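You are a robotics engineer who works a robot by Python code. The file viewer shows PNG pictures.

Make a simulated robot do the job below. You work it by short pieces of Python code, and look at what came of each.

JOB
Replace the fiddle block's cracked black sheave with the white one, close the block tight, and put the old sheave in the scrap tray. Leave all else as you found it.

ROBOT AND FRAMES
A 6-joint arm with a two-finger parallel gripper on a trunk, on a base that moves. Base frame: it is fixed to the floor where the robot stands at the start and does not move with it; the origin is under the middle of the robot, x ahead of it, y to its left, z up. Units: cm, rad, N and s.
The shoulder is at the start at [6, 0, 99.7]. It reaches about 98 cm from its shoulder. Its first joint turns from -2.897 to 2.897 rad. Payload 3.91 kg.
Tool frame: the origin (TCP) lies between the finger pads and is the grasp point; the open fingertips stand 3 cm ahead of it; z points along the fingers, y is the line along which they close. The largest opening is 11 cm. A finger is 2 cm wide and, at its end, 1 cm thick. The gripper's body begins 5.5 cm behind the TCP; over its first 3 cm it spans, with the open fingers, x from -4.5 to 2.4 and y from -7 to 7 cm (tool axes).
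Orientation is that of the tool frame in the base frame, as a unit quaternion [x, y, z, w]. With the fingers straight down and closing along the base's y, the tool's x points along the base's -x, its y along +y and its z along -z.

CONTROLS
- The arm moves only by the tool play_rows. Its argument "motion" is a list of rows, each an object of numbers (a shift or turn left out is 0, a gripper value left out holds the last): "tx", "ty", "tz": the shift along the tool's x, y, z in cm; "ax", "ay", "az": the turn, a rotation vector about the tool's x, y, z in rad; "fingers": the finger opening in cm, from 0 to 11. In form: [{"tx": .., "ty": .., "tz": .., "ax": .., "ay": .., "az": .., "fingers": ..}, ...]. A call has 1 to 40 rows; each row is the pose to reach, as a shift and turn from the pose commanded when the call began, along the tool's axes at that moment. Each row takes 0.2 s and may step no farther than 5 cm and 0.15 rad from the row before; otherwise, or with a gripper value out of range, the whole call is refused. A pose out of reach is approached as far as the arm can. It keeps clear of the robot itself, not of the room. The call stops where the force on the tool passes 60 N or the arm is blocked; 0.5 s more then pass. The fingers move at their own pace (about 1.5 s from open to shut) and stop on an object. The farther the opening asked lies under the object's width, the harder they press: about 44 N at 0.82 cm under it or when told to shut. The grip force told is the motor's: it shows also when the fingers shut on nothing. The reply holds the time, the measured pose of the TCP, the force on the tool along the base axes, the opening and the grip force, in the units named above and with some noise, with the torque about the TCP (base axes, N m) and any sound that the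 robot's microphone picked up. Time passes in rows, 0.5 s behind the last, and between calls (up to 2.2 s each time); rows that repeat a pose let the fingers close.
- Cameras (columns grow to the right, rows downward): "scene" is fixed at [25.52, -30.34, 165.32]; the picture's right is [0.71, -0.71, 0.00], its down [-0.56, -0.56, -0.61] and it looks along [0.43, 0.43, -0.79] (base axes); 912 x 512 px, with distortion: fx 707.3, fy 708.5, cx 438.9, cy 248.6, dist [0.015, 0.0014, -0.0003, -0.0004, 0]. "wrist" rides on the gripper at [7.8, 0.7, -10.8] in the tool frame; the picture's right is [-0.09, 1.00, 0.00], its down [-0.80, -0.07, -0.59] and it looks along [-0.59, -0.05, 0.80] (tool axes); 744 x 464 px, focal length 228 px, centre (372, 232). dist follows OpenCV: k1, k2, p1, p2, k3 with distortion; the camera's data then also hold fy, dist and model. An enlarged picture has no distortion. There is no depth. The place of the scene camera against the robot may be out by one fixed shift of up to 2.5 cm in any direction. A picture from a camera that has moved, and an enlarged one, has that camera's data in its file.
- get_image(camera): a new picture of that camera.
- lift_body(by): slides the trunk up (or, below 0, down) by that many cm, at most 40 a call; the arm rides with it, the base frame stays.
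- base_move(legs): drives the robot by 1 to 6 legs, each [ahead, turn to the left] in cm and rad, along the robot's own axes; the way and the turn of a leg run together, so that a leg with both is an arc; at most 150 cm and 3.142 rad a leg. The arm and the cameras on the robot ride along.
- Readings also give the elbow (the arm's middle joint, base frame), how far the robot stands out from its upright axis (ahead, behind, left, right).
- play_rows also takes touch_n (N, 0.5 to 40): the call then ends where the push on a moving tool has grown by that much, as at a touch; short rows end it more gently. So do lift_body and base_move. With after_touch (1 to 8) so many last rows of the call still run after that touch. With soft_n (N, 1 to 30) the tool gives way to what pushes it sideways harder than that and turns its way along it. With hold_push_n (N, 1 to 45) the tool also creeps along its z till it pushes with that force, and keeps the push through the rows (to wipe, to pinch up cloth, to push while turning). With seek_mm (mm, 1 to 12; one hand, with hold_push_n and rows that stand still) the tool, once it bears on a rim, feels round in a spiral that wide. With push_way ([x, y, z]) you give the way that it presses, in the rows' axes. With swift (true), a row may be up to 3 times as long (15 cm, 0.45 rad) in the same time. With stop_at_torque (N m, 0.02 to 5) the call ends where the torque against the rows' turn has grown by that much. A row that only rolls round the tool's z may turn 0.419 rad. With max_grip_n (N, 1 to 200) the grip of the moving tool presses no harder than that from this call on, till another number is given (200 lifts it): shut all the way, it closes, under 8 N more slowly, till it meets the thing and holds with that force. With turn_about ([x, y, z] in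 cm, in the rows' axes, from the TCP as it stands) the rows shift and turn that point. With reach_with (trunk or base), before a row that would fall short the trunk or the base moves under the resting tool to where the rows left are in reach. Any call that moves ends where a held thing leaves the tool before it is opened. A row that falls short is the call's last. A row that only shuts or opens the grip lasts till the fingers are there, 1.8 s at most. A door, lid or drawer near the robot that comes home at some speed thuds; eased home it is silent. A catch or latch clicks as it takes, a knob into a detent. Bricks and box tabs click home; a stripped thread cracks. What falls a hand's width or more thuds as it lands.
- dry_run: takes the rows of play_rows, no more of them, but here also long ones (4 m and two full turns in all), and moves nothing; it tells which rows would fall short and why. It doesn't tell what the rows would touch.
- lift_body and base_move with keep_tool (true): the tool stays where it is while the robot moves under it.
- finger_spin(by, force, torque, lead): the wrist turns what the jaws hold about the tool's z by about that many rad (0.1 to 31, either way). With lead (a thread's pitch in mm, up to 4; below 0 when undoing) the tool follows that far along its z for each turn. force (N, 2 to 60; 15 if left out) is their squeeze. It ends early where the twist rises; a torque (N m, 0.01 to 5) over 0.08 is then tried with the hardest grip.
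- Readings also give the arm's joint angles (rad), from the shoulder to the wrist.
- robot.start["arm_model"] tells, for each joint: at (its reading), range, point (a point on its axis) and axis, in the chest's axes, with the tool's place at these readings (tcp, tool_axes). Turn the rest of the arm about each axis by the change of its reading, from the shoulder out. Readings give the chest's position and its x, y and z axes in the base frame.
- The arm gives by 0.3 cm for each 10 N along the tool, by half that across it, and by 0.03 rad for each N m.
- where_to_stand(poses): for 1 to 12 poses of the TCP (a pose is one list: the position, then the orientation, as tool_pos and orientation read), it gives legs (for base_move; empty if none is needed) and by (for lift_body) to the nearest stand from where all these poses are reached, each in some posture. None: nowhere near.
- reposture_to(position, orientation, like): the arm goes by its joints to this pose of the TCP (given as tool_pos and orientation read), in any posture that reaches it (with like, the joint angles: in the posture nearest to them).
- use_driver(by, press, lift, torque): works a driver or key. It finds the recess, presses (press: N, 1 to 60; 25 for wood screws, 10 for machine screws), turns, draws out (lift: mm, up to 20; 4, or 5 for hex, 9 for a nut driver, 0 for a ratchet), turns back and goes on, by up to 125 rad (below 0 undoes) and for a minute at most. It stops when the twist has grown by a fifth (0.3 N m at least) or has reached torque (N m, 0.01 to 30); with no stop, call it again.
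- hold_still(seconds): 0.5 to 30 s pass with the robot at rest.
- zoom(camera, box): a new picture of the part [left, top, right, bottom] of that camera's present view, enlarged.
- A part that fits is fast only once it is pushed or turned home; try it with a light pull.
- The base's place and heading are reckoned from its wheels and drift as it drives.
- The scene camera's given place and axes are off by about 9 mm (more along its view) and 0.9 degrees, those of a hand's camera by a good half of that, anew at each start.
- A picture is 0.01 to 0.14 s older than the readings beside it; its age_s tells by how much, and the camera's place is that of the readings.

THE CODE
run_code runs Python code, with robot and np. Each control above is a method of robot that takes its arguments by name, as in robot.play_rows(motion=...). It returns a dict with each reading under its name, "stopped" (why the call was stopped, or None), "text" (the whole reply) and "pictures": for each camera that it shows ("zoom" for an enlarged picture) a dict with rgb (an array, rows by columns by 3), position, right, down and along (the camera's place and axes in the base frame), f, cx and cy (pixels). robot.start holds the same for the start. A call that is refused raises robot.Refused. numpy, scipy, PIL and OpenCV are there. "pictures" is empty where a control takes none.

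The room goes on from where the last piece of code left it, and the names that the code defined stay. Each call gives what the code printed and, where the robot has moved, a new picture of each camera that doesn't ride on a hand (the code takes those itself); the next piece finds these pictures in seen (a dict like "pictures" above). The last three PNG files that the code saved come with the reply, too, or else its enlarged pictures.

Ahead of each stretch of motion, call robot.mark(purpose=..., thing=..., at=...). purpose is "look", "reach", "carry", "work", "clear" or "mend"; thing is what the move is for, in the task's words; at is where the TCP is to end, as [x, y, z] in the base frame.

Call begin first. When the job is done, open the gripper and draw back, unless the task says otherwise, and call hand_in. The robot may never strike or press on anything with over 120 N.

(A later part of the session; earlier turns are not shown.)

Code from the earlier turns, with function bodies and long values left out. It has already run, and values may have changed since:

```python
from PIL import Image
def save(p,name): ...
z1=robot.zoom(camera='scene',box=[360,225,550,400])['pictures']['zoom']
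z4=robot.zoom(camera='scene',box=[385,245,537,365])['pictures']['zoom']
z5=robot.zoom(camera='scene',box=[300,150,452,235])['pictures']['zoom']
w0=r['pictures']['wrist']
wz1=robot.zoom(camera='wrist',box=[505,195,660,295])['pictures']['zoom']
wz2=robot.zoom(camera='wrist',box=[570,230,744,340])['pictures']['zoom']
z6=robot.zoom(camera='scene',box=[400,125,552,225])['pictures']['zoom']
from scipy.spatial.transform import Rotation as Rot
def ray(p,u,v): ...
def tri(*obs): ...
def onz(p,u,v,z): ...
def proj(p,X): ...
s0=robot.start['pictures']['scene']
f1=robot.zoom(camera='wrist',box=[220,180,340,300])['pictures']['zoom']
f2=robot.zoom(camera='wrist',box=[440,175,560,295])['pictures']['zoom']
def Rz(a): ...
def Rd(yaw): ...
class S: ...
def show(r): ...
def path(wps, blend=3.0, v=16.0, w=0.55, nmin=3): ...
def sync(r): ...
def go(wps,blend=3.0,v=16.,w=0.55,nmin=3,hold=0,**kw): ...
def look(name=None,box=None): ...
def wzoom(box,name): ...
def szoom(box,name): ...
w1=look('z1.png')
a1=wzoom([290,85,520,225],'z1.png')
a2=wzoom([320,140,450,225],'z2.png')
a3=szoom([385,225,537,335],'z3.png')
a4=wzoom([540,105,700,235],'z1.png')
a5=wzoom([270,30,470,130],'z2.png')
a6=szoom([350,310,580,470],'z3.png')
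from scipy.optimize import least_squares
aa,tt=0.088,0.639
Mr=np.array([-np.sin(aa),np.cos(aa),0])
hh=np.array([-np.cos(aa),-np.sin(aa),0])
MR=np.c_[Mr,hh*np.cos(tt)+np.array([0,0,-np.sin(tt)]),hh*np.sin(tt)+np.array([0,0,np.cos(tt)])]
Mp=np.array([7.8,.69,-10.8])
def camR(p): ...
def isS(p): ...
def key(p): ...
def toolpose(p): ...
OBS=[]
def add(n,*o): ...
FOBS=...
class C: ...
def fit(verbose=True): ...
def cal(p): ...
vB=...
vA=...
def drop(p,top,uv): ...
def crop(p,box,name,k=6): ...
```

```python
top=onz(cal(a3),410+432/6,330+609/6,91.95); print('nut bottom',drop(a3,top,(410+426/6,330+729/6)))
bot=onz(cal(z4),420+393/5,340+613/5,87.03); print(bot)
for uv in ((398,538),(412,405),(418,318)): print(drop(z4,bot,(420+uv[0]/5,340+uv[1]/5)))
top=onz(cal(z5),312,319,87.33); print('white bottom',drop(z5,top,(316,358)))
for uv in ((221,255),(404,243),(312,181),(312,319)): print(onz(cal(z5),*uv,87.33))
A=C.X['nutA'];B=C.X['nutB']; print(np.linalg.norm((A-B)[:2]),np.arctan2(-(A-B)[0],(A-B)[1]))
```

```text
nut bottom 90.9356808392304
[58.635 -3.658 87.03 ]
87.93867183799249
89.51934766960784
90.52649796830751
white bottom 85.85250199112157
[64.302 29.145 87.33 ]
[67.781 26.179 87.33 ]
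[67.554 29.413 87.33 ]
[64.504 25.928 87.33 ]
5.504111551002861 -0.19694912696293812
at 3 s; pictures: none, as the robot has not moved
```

```python
cs=[(420+u/5,340+v/5) for u,v in [(180,213),(287,286),(418,318),(553,310),(668,262),(757,180),(810,70)]]
for c in cs: print(c,[proj(cal(a2),onz(cal(z4),*c,z)) for z in (90.5,90.95)])
ns=[(410+u/6,330+v/6) for u,v in [(368,97),(522,121),(644,207),(699,331),(680,463),(583,567),(432,609),(277,585),(153,497),(98,373),(123,243),(222,143)]]
for c in ns:
    q=proj(cal(a2),onz(cal(a3),*c,91.95)); j=np.argmin([np.linalg.norm(q-v) for v in vB]); print(q,vB[j],tri((cal(a3),*c),(cal(a2),*vB[j])))
crop(a2,(60,10,380,310),'z1.png',3)
```

```text
(456.0, 382.6) [array([165.66 ,  68.085]), array([149.909,  67.195])]
(477.4, 397.2) [array([125.668,  83.419]), array([109.446,  82.763])]
(503.6, 403.6) [array([ 96.651, 113.11 ]), array([ 80.239, 112.897])]
(530.6, 402.0) [array([ 80.874, 150.649]), array([ 64.537, 150.978])]
(553.6, 392.4) [array([ 80.904, 189.335]), array([ 64.878, 190.201])]
(571.4, 376.0) [array([ 94.89 , 226.639]), array([ 79.354, 228.005])]
(582.0, 354.0) [array([121.801, 259.372]), array([106.885, 261.159])]
[357.278 240.582] (358, 243) (array([61.585,  0.454, 91.944]), [0.02, 0.02])
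[330.816 267.412] (332, 270) (array([61.985, -0.122, 91.933]), [0.02, 0.02])
[294.006 278.369] (295, 279) (array([62.018, -0.821, 91.924]), [0.01, 0.01])
[256.692 270.843] (256, 271) (array([61.678, -1.462, 91.973]), [0.0, 0.0])
[226.284 247.773] (226, 246) (array([61.107, -1.861, 91.946]), [0.02, 0.02])
[211.803 212.929] (213, 209) (array([60.418, -1.9  , 91.891]), [0.03, 0.03])
[219.431 175.414] (220, 171) (array([59.778, -1.579, 91.913]), [0.04, 0.04])
[245.05  146.201] (247, 143) (array([59.415, -0.993, 91.88 ]), [0.03, 0.03])
[284.148 133.252] (284, 133) (array([59.352, -0.32 , 91.954]), [0.0, 0.0])
[323.908 141.11 ] (323, 140) (array([59.631,  0.292, 91.976]), [0.01, 0.01])
[354.052 167.248] (354, 167) (array([60.223,  0.697, 91.951]), [0.0, 0.0])
[365.765 203.784] (367, 205) (array([60.95 ,  0.763, 91.914]), [0.01, 0.01])
at 3 s; pictures: z1.png
```

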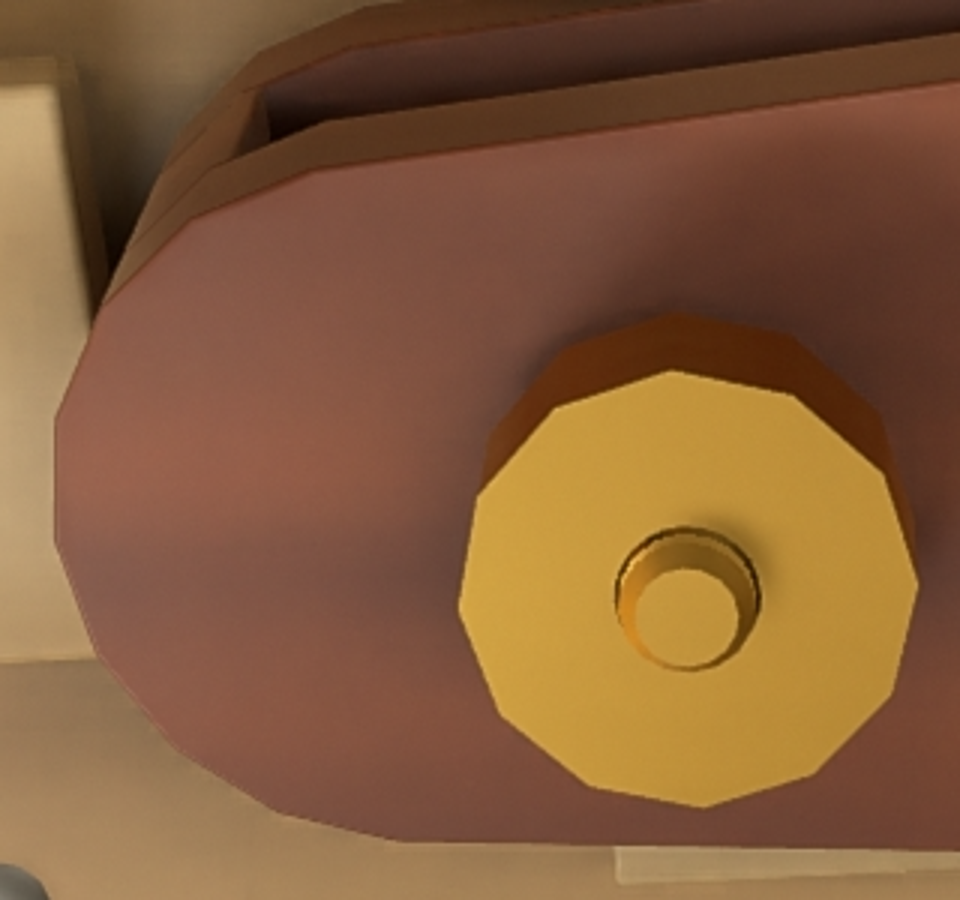

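```python
for i,c in enumerate(ns):
    q=proj(cal(a2),onz(cal(a3),*c,91.95)); j=np.argmin([np.linalg.norm(q-v) for v in vB])
    if j in (0,3,9): add('vB%d'%j,(a3,*c),(a2,*vB[j]))
tgt=[60.69,-0.57,94.0]
robot.mark(purpose='reach',thing="the fiddle block's first nut",at=tgt)
r=go([([60.69,-0.57,97],Rd(0.062),4.3),(tgt,Rd(0.062),4.0)],blend=2,v=8)
w2=look('z1.png')
b1=wzoom([320,160,450,250],'z2.png')
b2=szoom([400,255,552,355],'z3.png')
print(toolpose(w2))
```

```text
{'stopped': None, 'clock': 5.2, 'tool_pos': [60.6, -0.5, 93.9], 'orientation': [-0.033, 0.999, -0.001, -0.001], 'wrist_force': [-1.4, -0.3, -0.1], 'wrist_torque': [0.03, -0.04, -0.01], 'gripper_width': 4.1, 'grasp_force': 0.0, 'joint angles': [0.009, 0.499, 0.0, 1.696, -0.002, 0.948, -0.072], 'chest position': [0.04, -0.03, 99.82]}
cmd [60.69 -0.57 94.  ]
(array([60.62 , -0.614, 93.805]), array([[-0.998, -0.064, -0.004],
       [-0.064,  0.998, -0.003],
       [ 0.005, -0.002, -1.   ]]))
at 5 s; pictures: scene, z1.png, z2.png, z3.png
```

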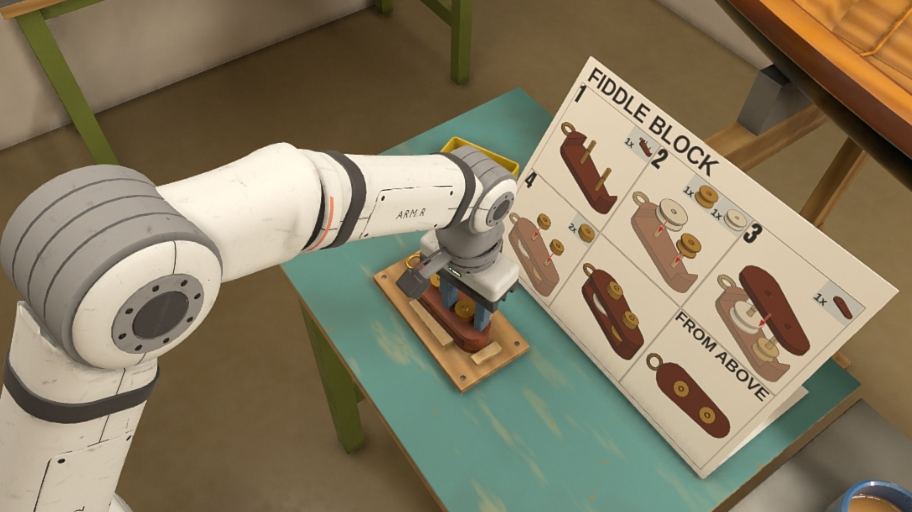

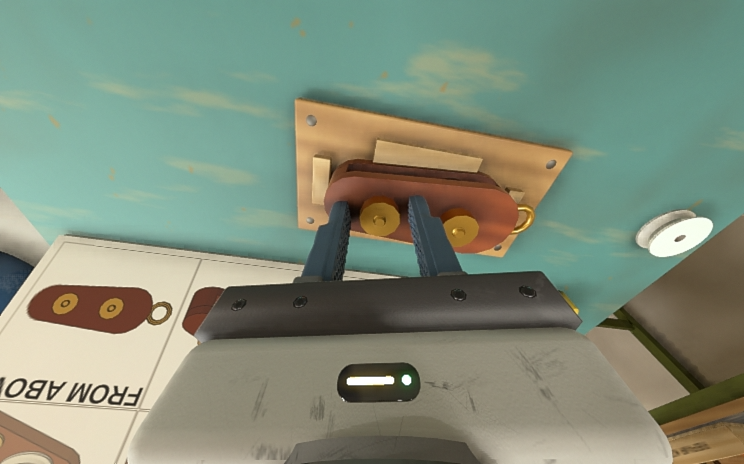

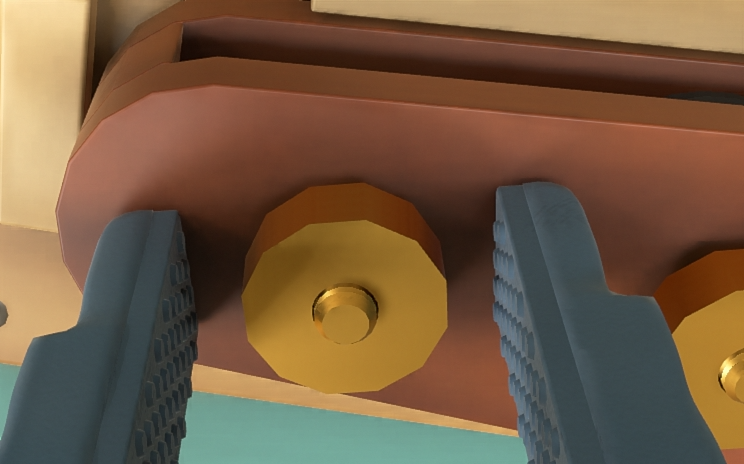

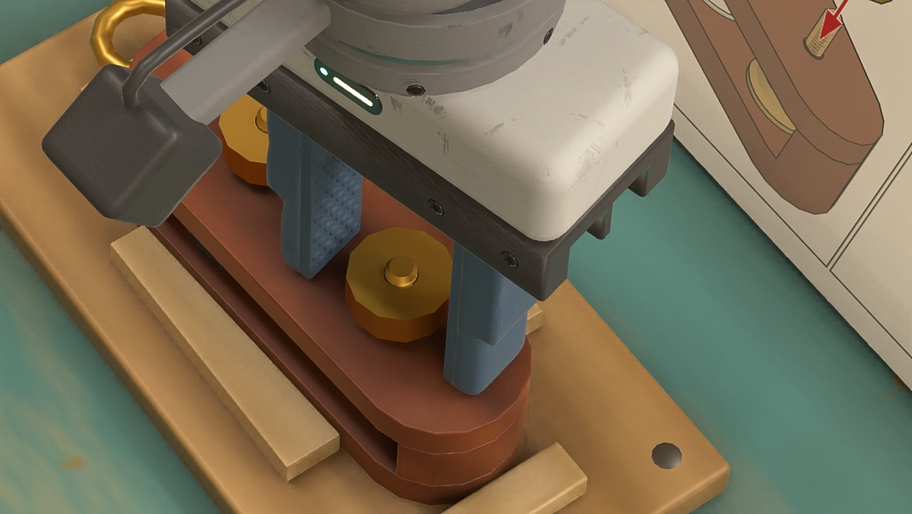

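```python
b3=wzoom([280,60,580,260],'z1.png')
b4=wzoom([610,190,734,270],'z2.png')
vs=[(367,220),(413,240),(445,280),(447,325),(423,366),(380,390),(329,394),(281,375),(250,340),(242,295),(262,252),(307,223)]
P=np.array([onz(cal(b1),*v,91.93) for v in vs]); c=P.mean(0); print(c,np.linalg.norm(P-c,axis=1),proj(cal(b1),c))
tp,tR=toolpose(b1); print('nut in tool',tR.T@(c-tp))
for n in ('h1','h2','h3','h4','t2','t3','nutA','pinA'): print(n,proj(cal(b3),C.X[n]))
print(proj(cal(b4),C.X['white']))
```

```text
[60.694 -0.58  91.93 ] [1.33  1.315 1.327 1.331 1.351 1.351 1.348 1.324 1.321 1.338 1.353 1.355] [345.436 310.623]
nut in tool [-0.085  0.033  1.875]
h1 [656.888 241.524]
h2 [ 96.096 138.64 ]
h3 [531.747 436.448]
h4 [ 93.485 372.324]
t2 [405.688  62.843]
t3 [267.16   32.934]
nutA [439.635 399.202]
pinA [441.524 403.322]
[433.233 283.25 ]
at 5 s; pictures: z1.png, z2.png
```

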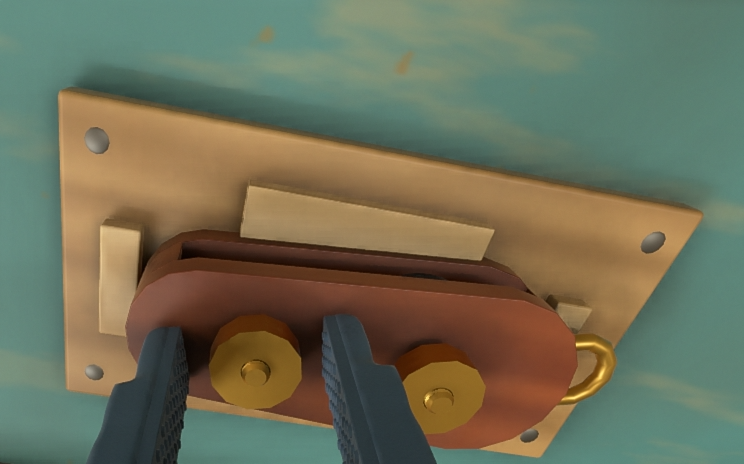

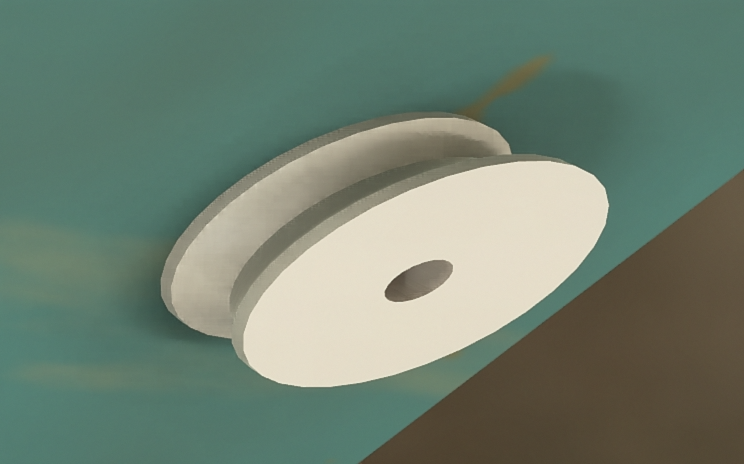

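```python
add('h1',(b3,653,242.5)); add('h2',(b3,97,140.5)); add('h3',(b3,529.5,435.5)); add('h4',(b3,94,372.5)); add('t2',(b3,404,64.5)); add('t3',(b3,266,35))
add('nutA',(b3,438.5,399.5)); add('nutB',(b1,345.5,311.5),(b2,401,272)); add('pinB',(b1,346,325),(b2,401,266)); add('white',(b4,419,280.5))
FOBS+=[(b1,178,210,w2,1,-2.03),(b1,497,186,w2,1,2.03),(b2,311,279,w2,1,2.03),(b2,361,232,w2,-1,2.03)]
fit()
tp,tR=C.T[key(w2)]; print(tp,tR.T@(C.X['nutB']-tp))
```

```text
cost 31.114701649853238 wrist [ 0.317 -0.334  0.027  0.012 -0.007 -0.009] scene [-0.979 -1.089  1.357 -0.005  0.006  0.005] misc [ 3.001  0.932 85.799 86.965  0.    -0.001] [0.05  0.013 0.089 0.09  0.004 0.004]
[[-0.015  0.024 -0.022 -0.003  0.001  0.001]
 [ 0.033 -0.022 -0.011 -0.     0.     0.001]
 [-0.016 -0.001  0.033  0.002 -0.     0.   ]]
h1 [58.889 12.865 86.967] [0.065 0.076 0.092]
h2 [55.437 -5.35  86.966] [0.056 0.045 0.09 ]
h3 [67.297 11.266 86.964] [0.084 0.072 0.092]
h4 [63.849 -6.949 86.964] [0.073 0.052 0.091]
nutA [61.775  4.832 91.869] [0.066 0.052 0.099]
nutB [60.696 -0.572 91.965] [0.056 0.041 0.09 ]
pinA [61.828  4.856 91.996] [0.068 0.055 0.104]
pinB [60.754 -0.569 92.15 ] [0.058 0.041 0.092]
t1 [73.085 26.501 85.801] [0.12  0.134 0.091]
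t2 [53.726  3.985 85.8  ] [0.057 0.054 0.091]
t3 [52.909 -0.169 85.798] [0.056 0.049 0.09 ]
t4 [50.142 -5.666 85.795] [0.06 0.05 0.09]
t5 [50.644 -5.34  85.799] [0.06 0.05 0.09]
t6 [50.284 -2.25  85.801] [0.058 0.052 0.09 ]
t7 [ 59.266 -16.78   85.8  ] [0.091 0.056 0.091]
t8 [ 63.252 -13.595  85.8  ] [0.098 0.059 0.091]
vB0 [59.393 -0.323 91.917] [0.063 0.045 0.121]
vB3 [60.994  0.76  91.882] [0.071 0.047 0.131]
vB9 [60.452 -1.901 91.856] [0.066 0.045 0.12 ]
white [66.073 27.687 87.253] [0.11  0.161 0.132]
[60.603 -0.615 93.838] [-0.103  0.039  1.873]
at 5 s; pictures: none, as the robot has not moved
```

```python
S.p=S.p+np.array([-0.08,0.0,-0.13])
NB=np.array([60.70,-0.57]); NA=np.array([61.76,4.83])
robot.mark(purpose='work',thing="the fiddle block's first nut",at=[60.7,-0.57,94.9])
r=go([([*NB,93.9],None,2.0)],nmin=3,max_grip_n=25)
r=robot.finger_spin(by=-6.28,force=25,torque=1.0,lead=-1.5); S.last=r; print(r['text'])
w3=look('z1.png')
c1=wzoom([320,160,450,250],'z2.png')
c2=szoom([400,255,552,355],'z3.png')
print(toolpose(w3))
```

```text
{'stopped': None, 'clock': 6.6, 'tool_pos': [60.75, -0.46, 93.87], 'orientation': [-0.034, 0.999, 0.0, -0.002], 'wrist_force': [-1.4, -1.4, 1.3], 'wrist_torque': [-0.07, 0.05, 0.0], 'gripper_width': 2.51, 'grasp_force': 25.3, 'joint angles': [0.009, 0.501, 0.0, 1.691, -0.002, 0.953, -0.073], 'chest position': [0.03, -0.04, 99.82]}
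cmd [60.7  -0.57 93.9 ]
clock: 26.4
tool_pos: [60.78, -0.41, 94.17]
orientation: [-0.026, 1.0, -0.002, 0.001]
wrist_force: [-0.2, 0.3, -0.1]
mean force: [-0.06, -0.09, -1.15]
wrist_torque: [-0.01, -0.01, 0.02]
gripper_width: 3.92
grasp_force: 0.0
joint angles: [0.007, 0.494, 0.0, 1.695, -0.005, 0.949, -0.056]
elbow: [28.29, -0.11, 133.08]
trunk travel left (down, up): [-42.2, 18.8]
robot x, y, heading: [-0.28, -0.14, 0.004]
stands out: [65.3, 26.0, 26.3, 26.3]
chest position: [0.05, -0.03, 99.82]
chest axes: [[1.0, 0.0001, -0.0002], [-0.0001, 1.0, 0.0], [0.0002, 0.0, 1.0]]
fingers rolled: -6.283
strokes: 4
(array([60.638, -0.471, 94.216]), array([[-0.999, -0.051, -0.001],
       [-0.051,  0.999, -0.004],
       [ 0.001, -0.004, -1.   ]]))
at 26 s; pictures: scene, z1.png, z2.png, z3.png
```

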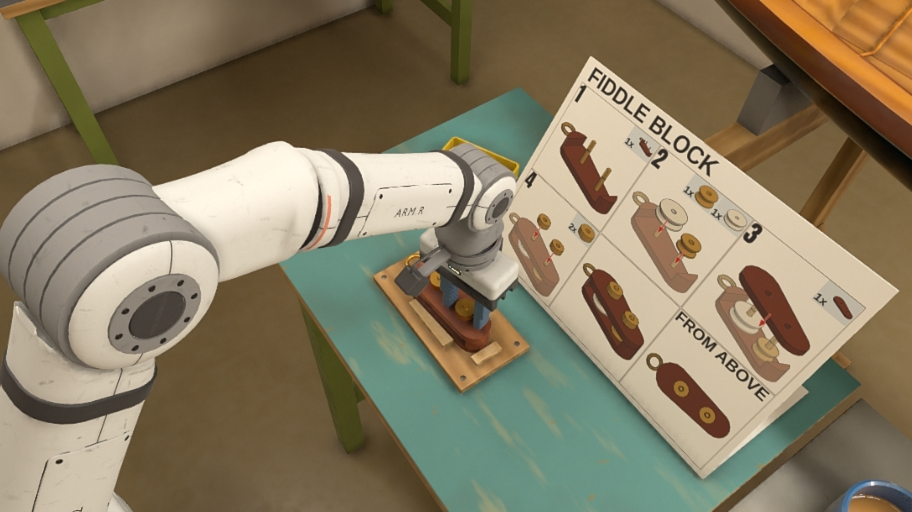

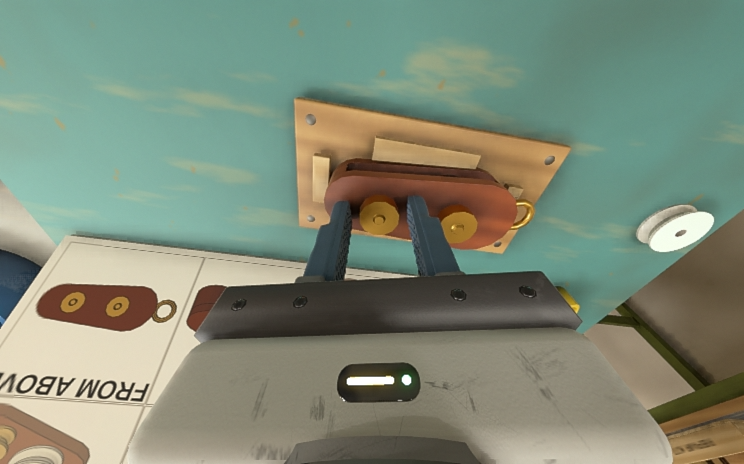

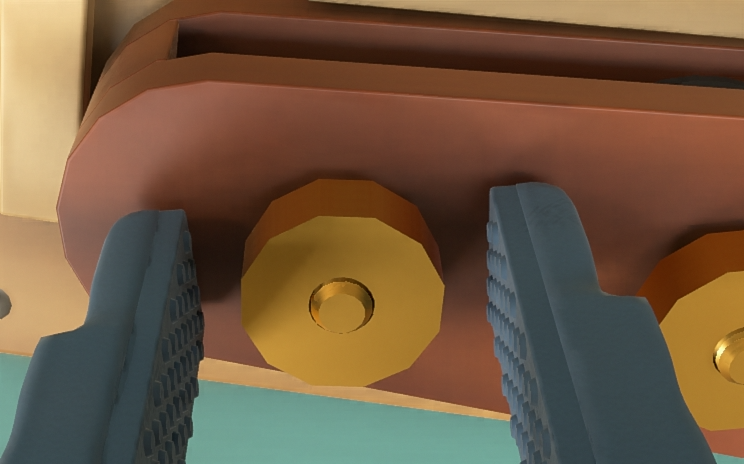

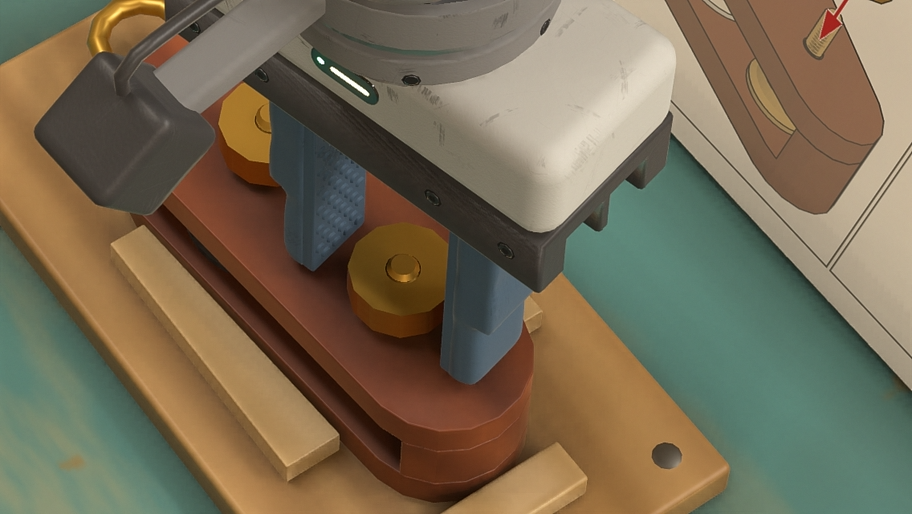

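```python
r=robot.finger_spin(by=-12.57,force=20,torque=1.0,lead=-1.25); S.last=r; print(r['text'])
w4=look('z1.png')
c1=wzoom([320,160,450,250],'z2.png')
c2=szoom([400,255,552,355],'z3.png')
print(toolpose(w4))
```

```text
clock: 63.1
tool_pos: [60.65, -0.43, 94.54]
orientation: [-0.024, 1.0, -0.001, 0.007]
wrist_force: [0.6, -0.2, -0.4]
mean force: [0.16, -0.16, -1.48]
wrist_torque: [-0.02, 0.03, 0.01]
gripper_width: 3.82
grasp_force: 0.0
joint angles: [0.009, 0.483, 0.0, 1.703, -0.003, 0.941, -0.056]
elbow: [28.23, -0.13, 133.26]
trunk travel left (down, up): [-42.2, 18.8]
robot x, y, heading: [-0.28, -0.14, 0.004]
stands out: [65.1, 26.0, 26.3, 26.3]
chest position: [0.05, -0.03, 99.82]
chest axes: [[1.0, 0.0001, -0.0002], [-0.0001, 1.0, 0.0], [0.0002, 0.0, 1.0]]
fingers rolled: -12.566
strokes: 6
(array([60.576, -0.552, 94.505]), array([[-0.999, -0.048,  0.013],
       [-0.048,  0.999, -0.002],
       [-0.013, -0.003, -1.   ]]))
at 63 s; pictures: scene, z1.png, z2.png, z3.png
```

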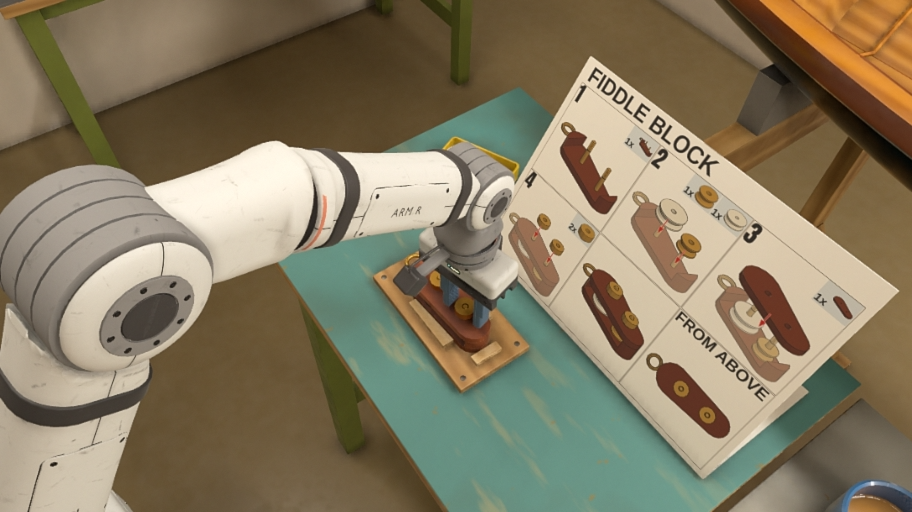

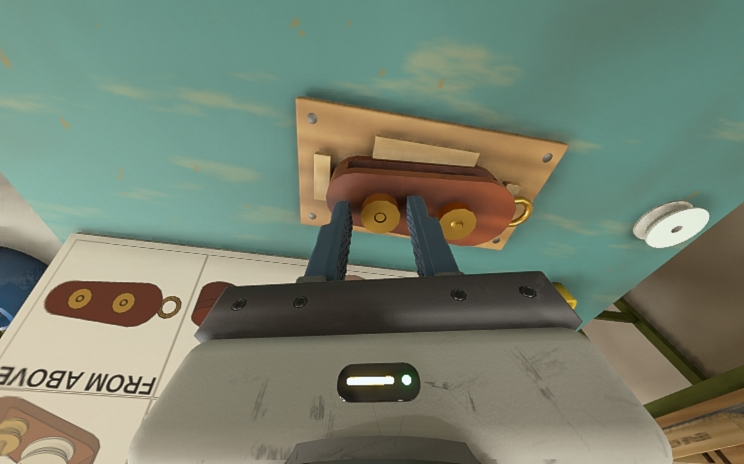

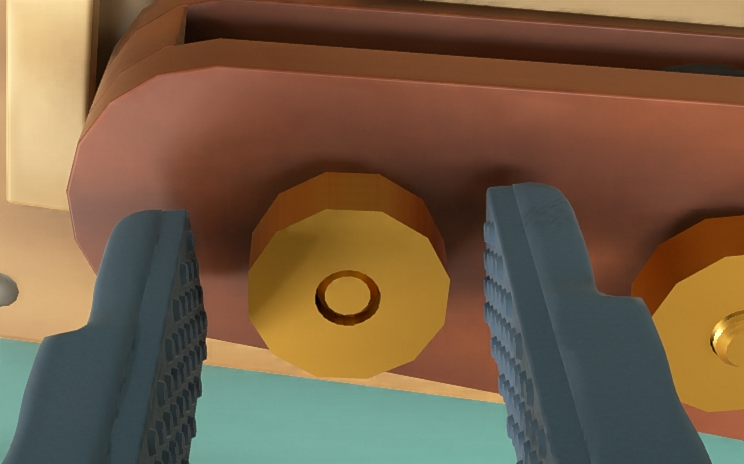

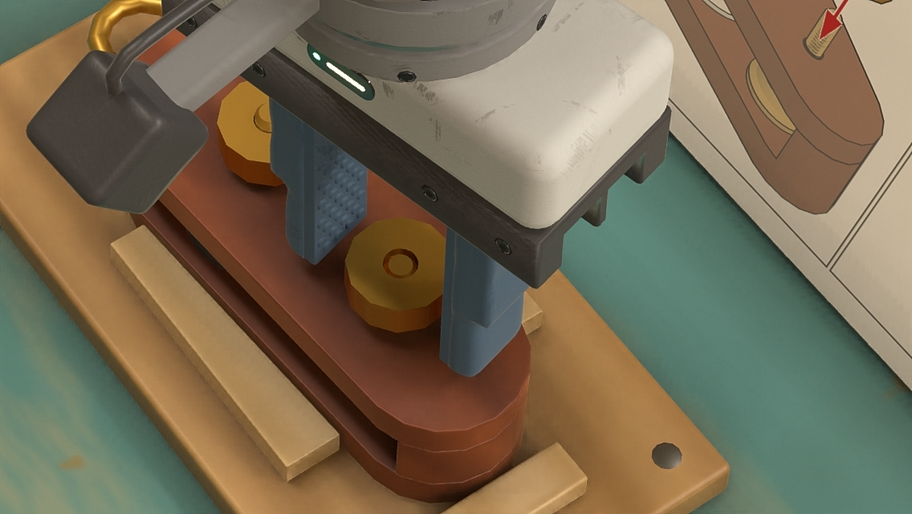

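```python
r=robot.finger_spin(by=-31,force=20,torque=1.0,lead=-1.25); S.last=r; print(r['text'])
w5=look('z1.png')
c1=wzoom([320,160,450,250],'z2.png')
c2=szoom([400,255,552,355],'z3.png')
print(toolpose(w5))
```

```text
clock: 83.5
tool_pos: [60.64, -0.42, 95.26]
orientation: [0.973, -0.231, 0.004, -0.003]
wrist_force: [-0.9, -1.4, -1.1]
wrist_torque: [-0.02, 0.03, -0.02]
gripper_width: 2.44
grasp_force: 17.4
joint angles: [0.01, 0.476, 0.0, 1.693, 0.005, 0.962, -2.691]
elbow: [27.61, -0.19, 133.58]
trunk travel left (down, up): [-42.2, 18.8]
robot x, y, heading: [-0.28, -0.14, 0.004]
stands out: [69.8, 26.0, 26.3, 26.3]
chest position: [0.05, -0.03, 99.82]
chest axes: [[1.0, 0.0001, -0.0002], [-0.0001, 1.0, 0.0], [0.0002, 0.0, 1.0]]
fingers rolled: -8.901
strokes: 4
stopped: it has come off its thread and is still held
(array([60.484, -0.586, 95.161]), array([[ 0.894, -0.448,  0.012],
       [-0.448, -0.894,  0.002],
       [ 0.01 , -0.007, -1.   ]]))
at 84 s; pictures: scene, z1.png, z2.png, z3.png
```

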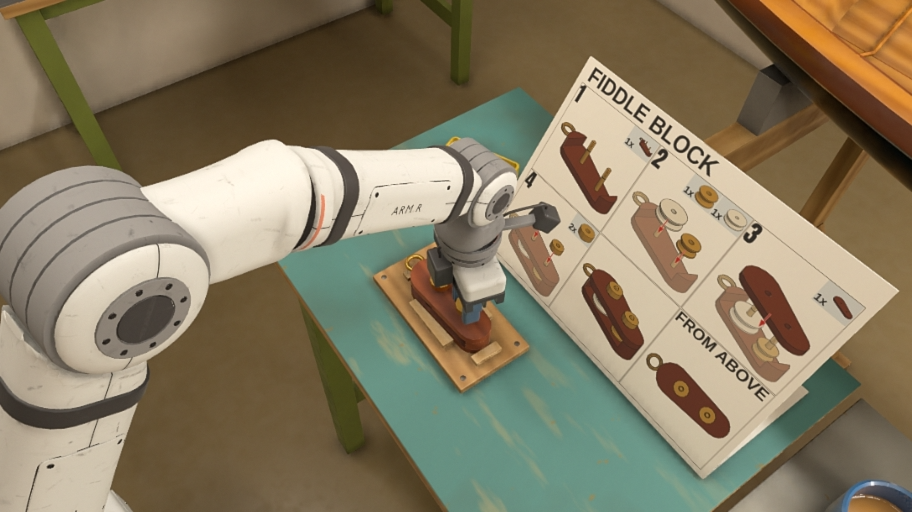

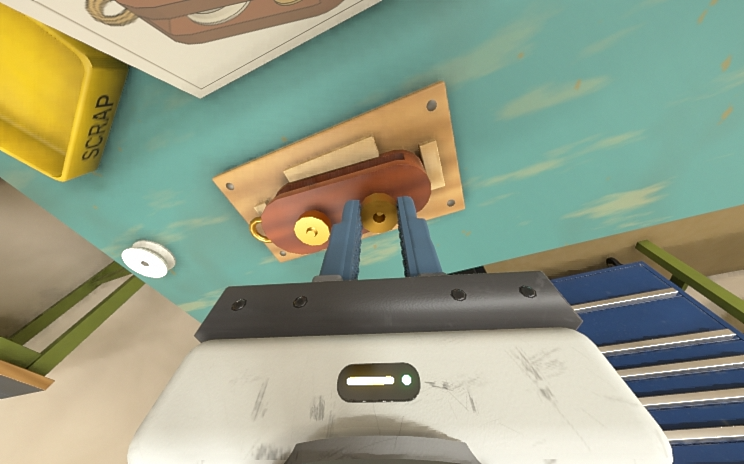

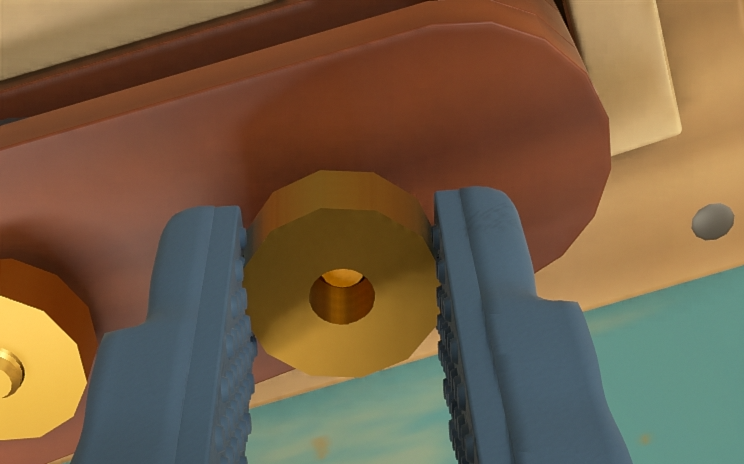

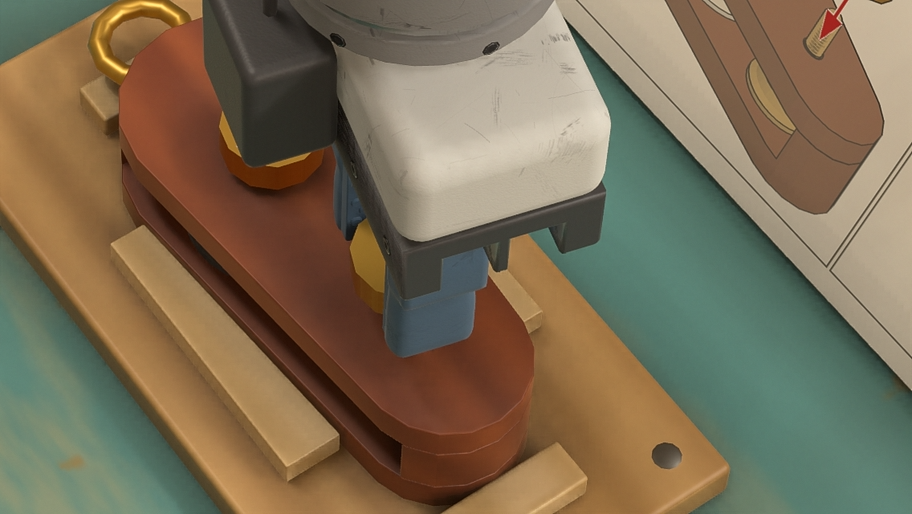

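```python
d1=wzoom([200,70,490,270],'z1.png')
d2=wzoom([90,220,214,300],'z2.png')
for n in ('h1','h2','h3','h4','nutA'): print(n,proj(cal(d1),C.X[n]))
print(proj(cal(d2),C.X['white']))
def tcam(p):
    q=dict(p); R=MR@Rot.from_rotvec(C.x[3:6]).as_matrix(); q.update(position=Mp+C.x[:3],right=R[:,0],down=R[:,1],along=R[:,2],f=p['f']*(1+C.x[16])); return q
def ring_in_tool(p,vs,rad):
    q=tcam(p)
    def f(x): return [np.linalg.norm(onz(q,*v,x[2])[:2]-x[:2])-rad for v in vs]
    s=least_squares(f,[0,0,2.]); return s.x,np.abs(s.fun).max()
vN=[(321,208),(371,210),(414,236),(438,279),(409,358),(362,377),(312,374),(268,349),(244,306),(250,264),(277,228)]
print(ring_in_tool(c1,vN,1.34), ring_in_tool(b1,vs,1.34))
```

```text
h1 [224.079 422.517]
h2 [617.671 302.453]
h3 [ 99.605 264.448]
h4 [571.717  71.969]
nutA [288.2 366.6]
[311.985 247.352]
(array([-0.318, -0.013,  2.573]), np.float64(0.040115504284117254)) (array([-0.09 ,  0.034,  1.879]), np.float64(0.02267454538401248))
at 84 s; pictures: z1.png, z2.png
```

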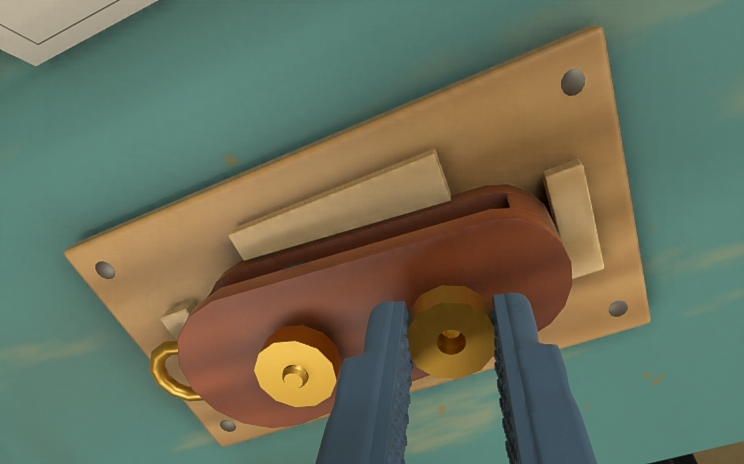

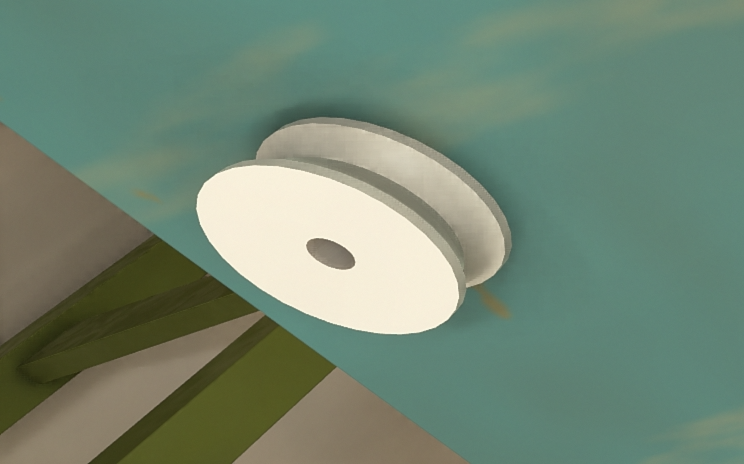

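```python
add('h1',(d1,228,426)); add('h2',(d1,618,308.5)); add('h3',(d1,105,270)); add('h4',(d1,573,82)); add('white',(d2,331,253.5)); add('t3',(c1,321,446)); add('t6',(c1,645,439))
fit()
tp,tR=C.T[key(w5)]; print(tp,tR)
print(ring_in_tool(c1,vN,1.34), ring_in_tool(b1,vs,1.34))
vA2=[(282,340),(305,343),(325,357),(336,377),(331,397),(312,408),(288,405),(266,391),(255,371),(262,351)]
print(onz(cal(d1),295.5,375.5,91.9))
```

```text
cost 332.3390554737151 wrist [ 0.257 -0.301  0.036  0.015 -0.009 -0.01 ] scene [-0.719 -1.019  1.514 -0.009  0.004  0.007] misc [ 3.002  0.935 85.872 87.032 -0.005 -0.001] [0.05  0.013 0.081 0.081 0.004 0.004]
[[-0.006  0.056 -0.014 -0.002  0.001  0.001]
 [ 0.011 -0.005 -0.041 -0.001  0.001  0.001]
 [-0.084  0.01   0.034  0.002  0.    -0.   ]
 [ 0.077 -0.061  0.018  0.001 -0.001  0.001]]
h1 [58.769 12.837 87.034] [0.054 0.063 0.083]
h2 [55.326 -5.336 87.033] [0.044 0.036 0.081]
h3 [67.155 11.244 87.026] [0.062 0.061 0.083]
h4 [63.707 -6.938 87.033] [0.05  0.039 0.083]
nutA [61.685  4.843 91.896] [0.058 0.047 0.093]
nutB [60.609 -0.555 91.993] [0.048 0.036 0.086]
pinA [61.738  4.865 92.022] [0.059 0.05  0.098]
pinB [60.668 -0.553 92.175] [0.05  0.036 0.088]
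t1 [72.894 26.402 85.874] [0.101 0.112 0.083]
t2 [53.619  3.991 85.872] [0.046 0.045 0.082]
t3 [52.8   -0.138 85.877] [0.045 0.041 0.082]
t4 [50.036 -5.651 85.869] [0.049 0.043 0.082]
t5 [50.538 -5.324 85.873] [0.049 0.042 0.082]
t6 [50.188 -2.241 85.868] [0.047 0.042 0.081]
t7 [ 59.139 -16.758  85.872] [0.072 0.052 0.083]
t8 [ 63.112 -13.582  85.873] [0.076 0.055 0.083]
vB0 [59.31  -0.307 91.943] [0.056 0.04  0.118]
vB3 [60.91   0.775 91.899] [0.064 0.042 0.128]
vB9 [60.365 -1.885 91.882] [0.059 0.04  0.117]
white [65.922 27.588 87.316] [0.088 0.126 0.101]
res 72 t3 [119.093 -31.234]
[60.561 -0.646 95.179] [[ 0.894 -0.447  0.013]
 [-0.447 -0.894  0.003]
 [ 0.01  -0.008 -1.   ]]
(array([-0.305, -0.009,  2.559]), np.float64(0.038364951743177)) (array([-0.079,  0.04 ,  1.866]), np.float64(0.021097603028239043))
[61.465  4.804 91.9  ]
at 84 s; pictures: none, as the robot has not moved
```

```python
OBS[72]=('t2',)+OBS[72][1:]
fit()
tp,tR=C.T[key(w5)]; print(tp,tR)
print(ring_in_tool(c1,vN,1.34))
def sync2(r,w):
    tp,tR=toolpose(w); S.p=(tp+np.array(r['tool_pos']))/2
    S.R=Rot.from_matrix([tR,Rot.from_quat(r['orientation']).as_matrix()]).mean().as_matrix()
sync2(S.last,w5); print(S.p)
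PB=np.array([61.5,-13.0])
robot.mark(purpose='carry',thing="the fiddle block's first nut",at=[*PB,89.6])
r=go([(S.p+[0,0,3.6],None,None),([61.2,-9.5,98.0],Rd(0.6),None),([*PB,94],Rd(0.0),None),([*PB,90.8],Rd(0.0),None)],blend=[2,3,2],v=9,w=0.62)
w6=look('z1.png')
e1=wzoom([320,160,450,250],'z2.png')
e2=szoom([420,280,600,440],'z3.png')
print(toolpose(w6))
```

```text
cost 37.045645898720885 wrist [ 0.299 -0.313  0.022  0.013 -0.009 -0.01 ] scene [-0.807 -1.041  1.393 -0.007  0.004  0.006] misc [ 3.002  0.936 85.864 87.05  -0.003 -0.001] [0.05  0.013 0.081 0.081 0.003 0.004]
[[-0.009  0.057 -0.02  -0.002  0.001  0.001]
 [ 0.002 -0.013 -0.04  -0.001  0.001  0.001]
 [-0.073  0.006  0.031  0.002 -0.     0.   ]
 [ 0.091 -0.047  0.027  0.001 -0.001  0.   ]]
h1 [58.773 12.822 87.052] [0.054 0.061 0.083]
h2 [55.34  -5.333 87.051] [0.044 0.035 0.081]
h3 [67.159 11.238 87.045] [0.063 0.06  0.083]
h4 [63.715 -6.924 87.053] [0.052 0.038 0.082]
nutA [61.682  4.834 91.908] [0.059 0.046 0.093]
nutB [60.609 -0.562 92.004] [0.049 0.035 0.086]
pinA [61.735  4.856 92.035] [0.06  0.05  0.098]
pinB [60.668 -0.559 92.187] [0.05  0.035 0.088]
t1 [72.915 26.422 85.866] [0.101 0.111 0.083]
t2 [53.634  3.978 85.864] [0.046 0.043 0.082]
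t3 [52.82  -0.166 85.863] [0.045 0.039 0.082]
t4 [50.058 -5.657 85.861] [0.049 0.042 0.082]
t5 [50.559 -5.331 85.865] [0.048 0.042 0.082]
t6 [50.203 -2.242 85.864] [0.047 0.041 0.082]
t7 [ 59.17  -16.75   85.864] [0.071 0.052 0.083]
t8 [ 63.142 -13.571  85.865] [0.076 0.055 0.083]
vB0 [59.311 -0.313 91.951] [0.056 0.04  0.118]
vB3 [60.91   0.769 91.911] [0.065 0.042 0.128]
vB9 [60.367 -1.89  91.891] [0.059 0.04  0.117]
white [65.923 27.587 87.324] [0.088 0.123 0.1  ]
[60.575 -0.632 95.187] [[ 0.894 -0.448  0.013]
 [-0.448 -0.894  0.003]
 [ 0.01  -0.008 -1.   ]]
(array([-0.298, -0.011,  2.549]), np.float64(0.0392890358313116))
[60.562 -0.503 95.21 ]
STOP clock: 84.7
tool_pos: [60.62, -1.6, 98.49]
orientation: [0.944, -0.329, 0.004, -0.003]
wrist_force: [0.0, 0.7, -1.2]
wrist_torque: [-0.01, -0.02, 0.06]
gripper_width: 0.79
grasp_force: 0.1
joint angles: [0.03, 0.44, 0.0, 1.653, 0.003, 1.037, -2.503]
elbow: [26.5, -0.86, 134.51]
joints allow a turn about the tool's z of: [5.411, -0.524]
trunk travel left (down, up): [-42.2, 18.8]
robot x, y, heading: [-0.28, -0.14, 0.004]
stands out: [68.7, 26.0, 26.3, 26.3]
chest position: [0.03, -0.03, 99.82]
chest axes: [[1.0, 0.0001, 0.0], [-0.0001, 1.0, 0.0], [0.0, 0.0, 1.0]]
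stopped in row 5: the held thing left the tool; the commanded pose is now the measured one
{'stopped': 'stopped in row 5: the held thing left the tool; the commanded pose is now the measured one', 'clock': 84.7, 'tool_pos': [60.62, -1.6, 98.49], 'orientation': [0.944, -0.329, 0.004, -0.003], 'wrist_force': [0.0, 0.7, -1.2], 'wrist_torque': [-0.01, -0.02, 0.06], 'gripper_width': 0.79, 'grasp_force': 0.1, 'joint angles': [0.03, 0.44, 0.0, 1.653, 0.003, 1.037, -2.503], 'chest position': [0.03, -0.03, 99.82]}
cmd [60.62 -1.6  98.49]
(array([60.685, -1.756, 98.511]), array([[ 0.782, -0.623,  0.014],
       [-0.623, -0.782,  0.   ],
       [ 0.011, -0.009, -1.   ]]))
at 85 s; pictures: scene, z1.png, z2.png, z3.png
```

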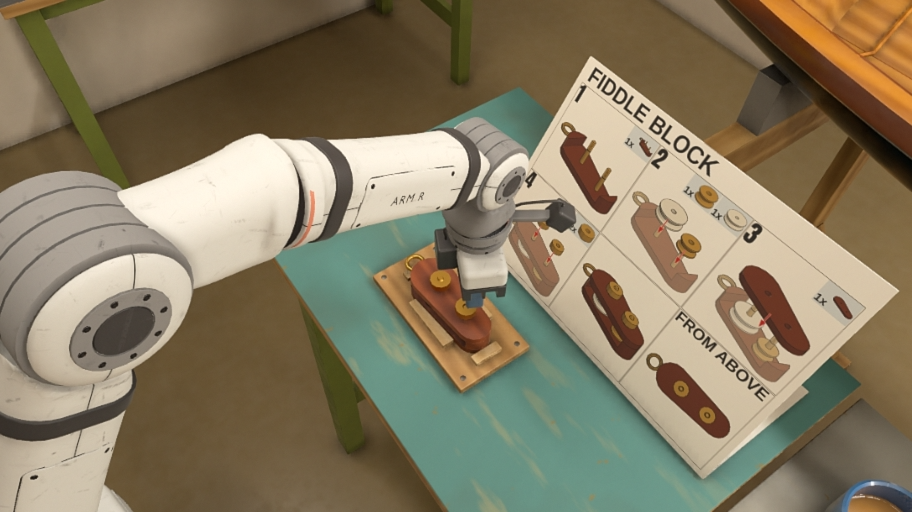

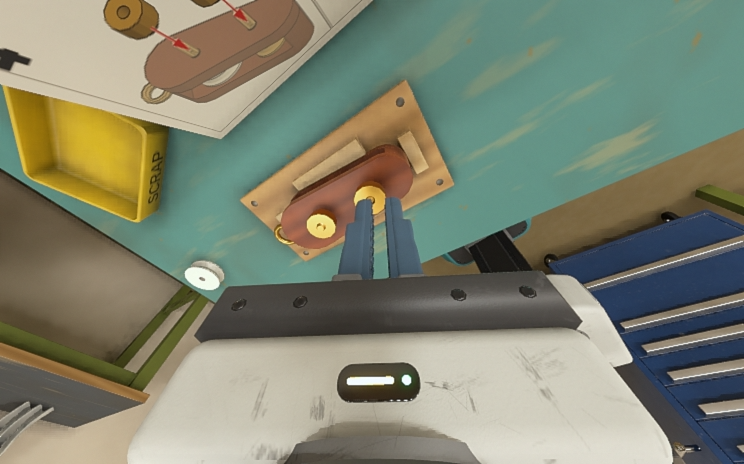

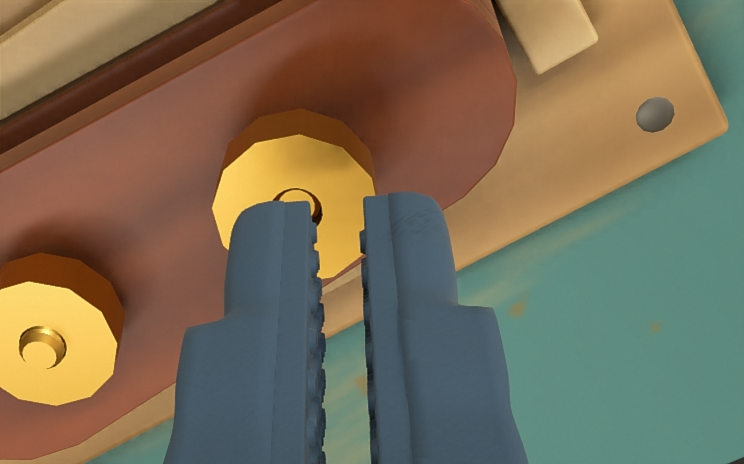

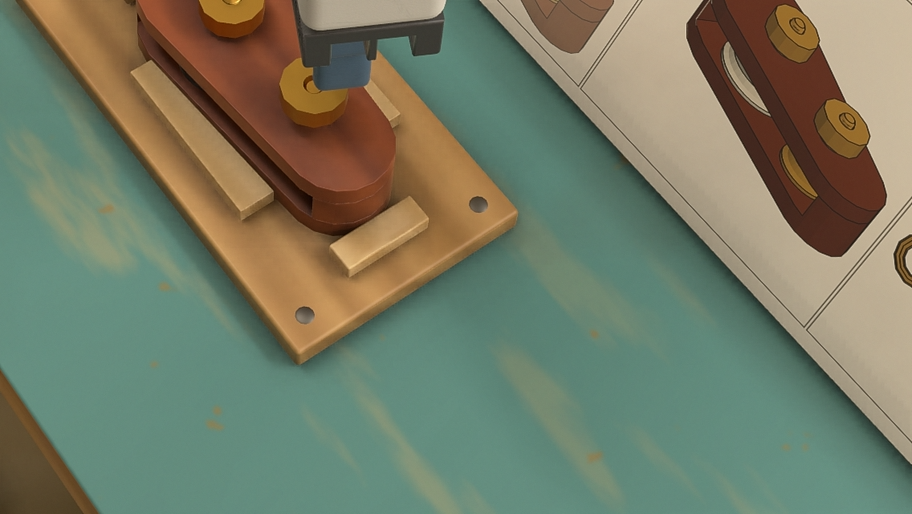

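```python
e3=szoom([400,255,552,355],'z3.png')
vs6=[(303,134),(342,148),(368,177),(261,139),(228,164),(212,203),(219,243),(329,278)]
x,e=ring_in_tool(e1,vs6,1.34); tp,tR=toolpose(w6); print(x,e,tp+tR@x)
vs7=[(43,286),(81,296),(109,323),(118,358),(109,390),(86,402),(55,406),(16,396),(8,292)]
print(onz(cal(e1),42.5,347,91.93))
for n in ('h2','t3','t2','t6'): print(n,proj(cal(e1),C.X[n]))
crop(e3,(330,200,470,350),'z1.png'); crop(b2,(330,200,470,350),'z2.png')
```

```text
[-0.743 -0.763  5.883] 0.02210817509476737 [60.664 -0.696 92.628]
[61.54   4.799 91.93 ]
h2 [653.027 116.697]
t3 [516.66  310.659]
t2 [362.493 386.097]
t6 [654.126 329.275]
at 85 s; pictures: z3.png, z1.png, z2.png
```

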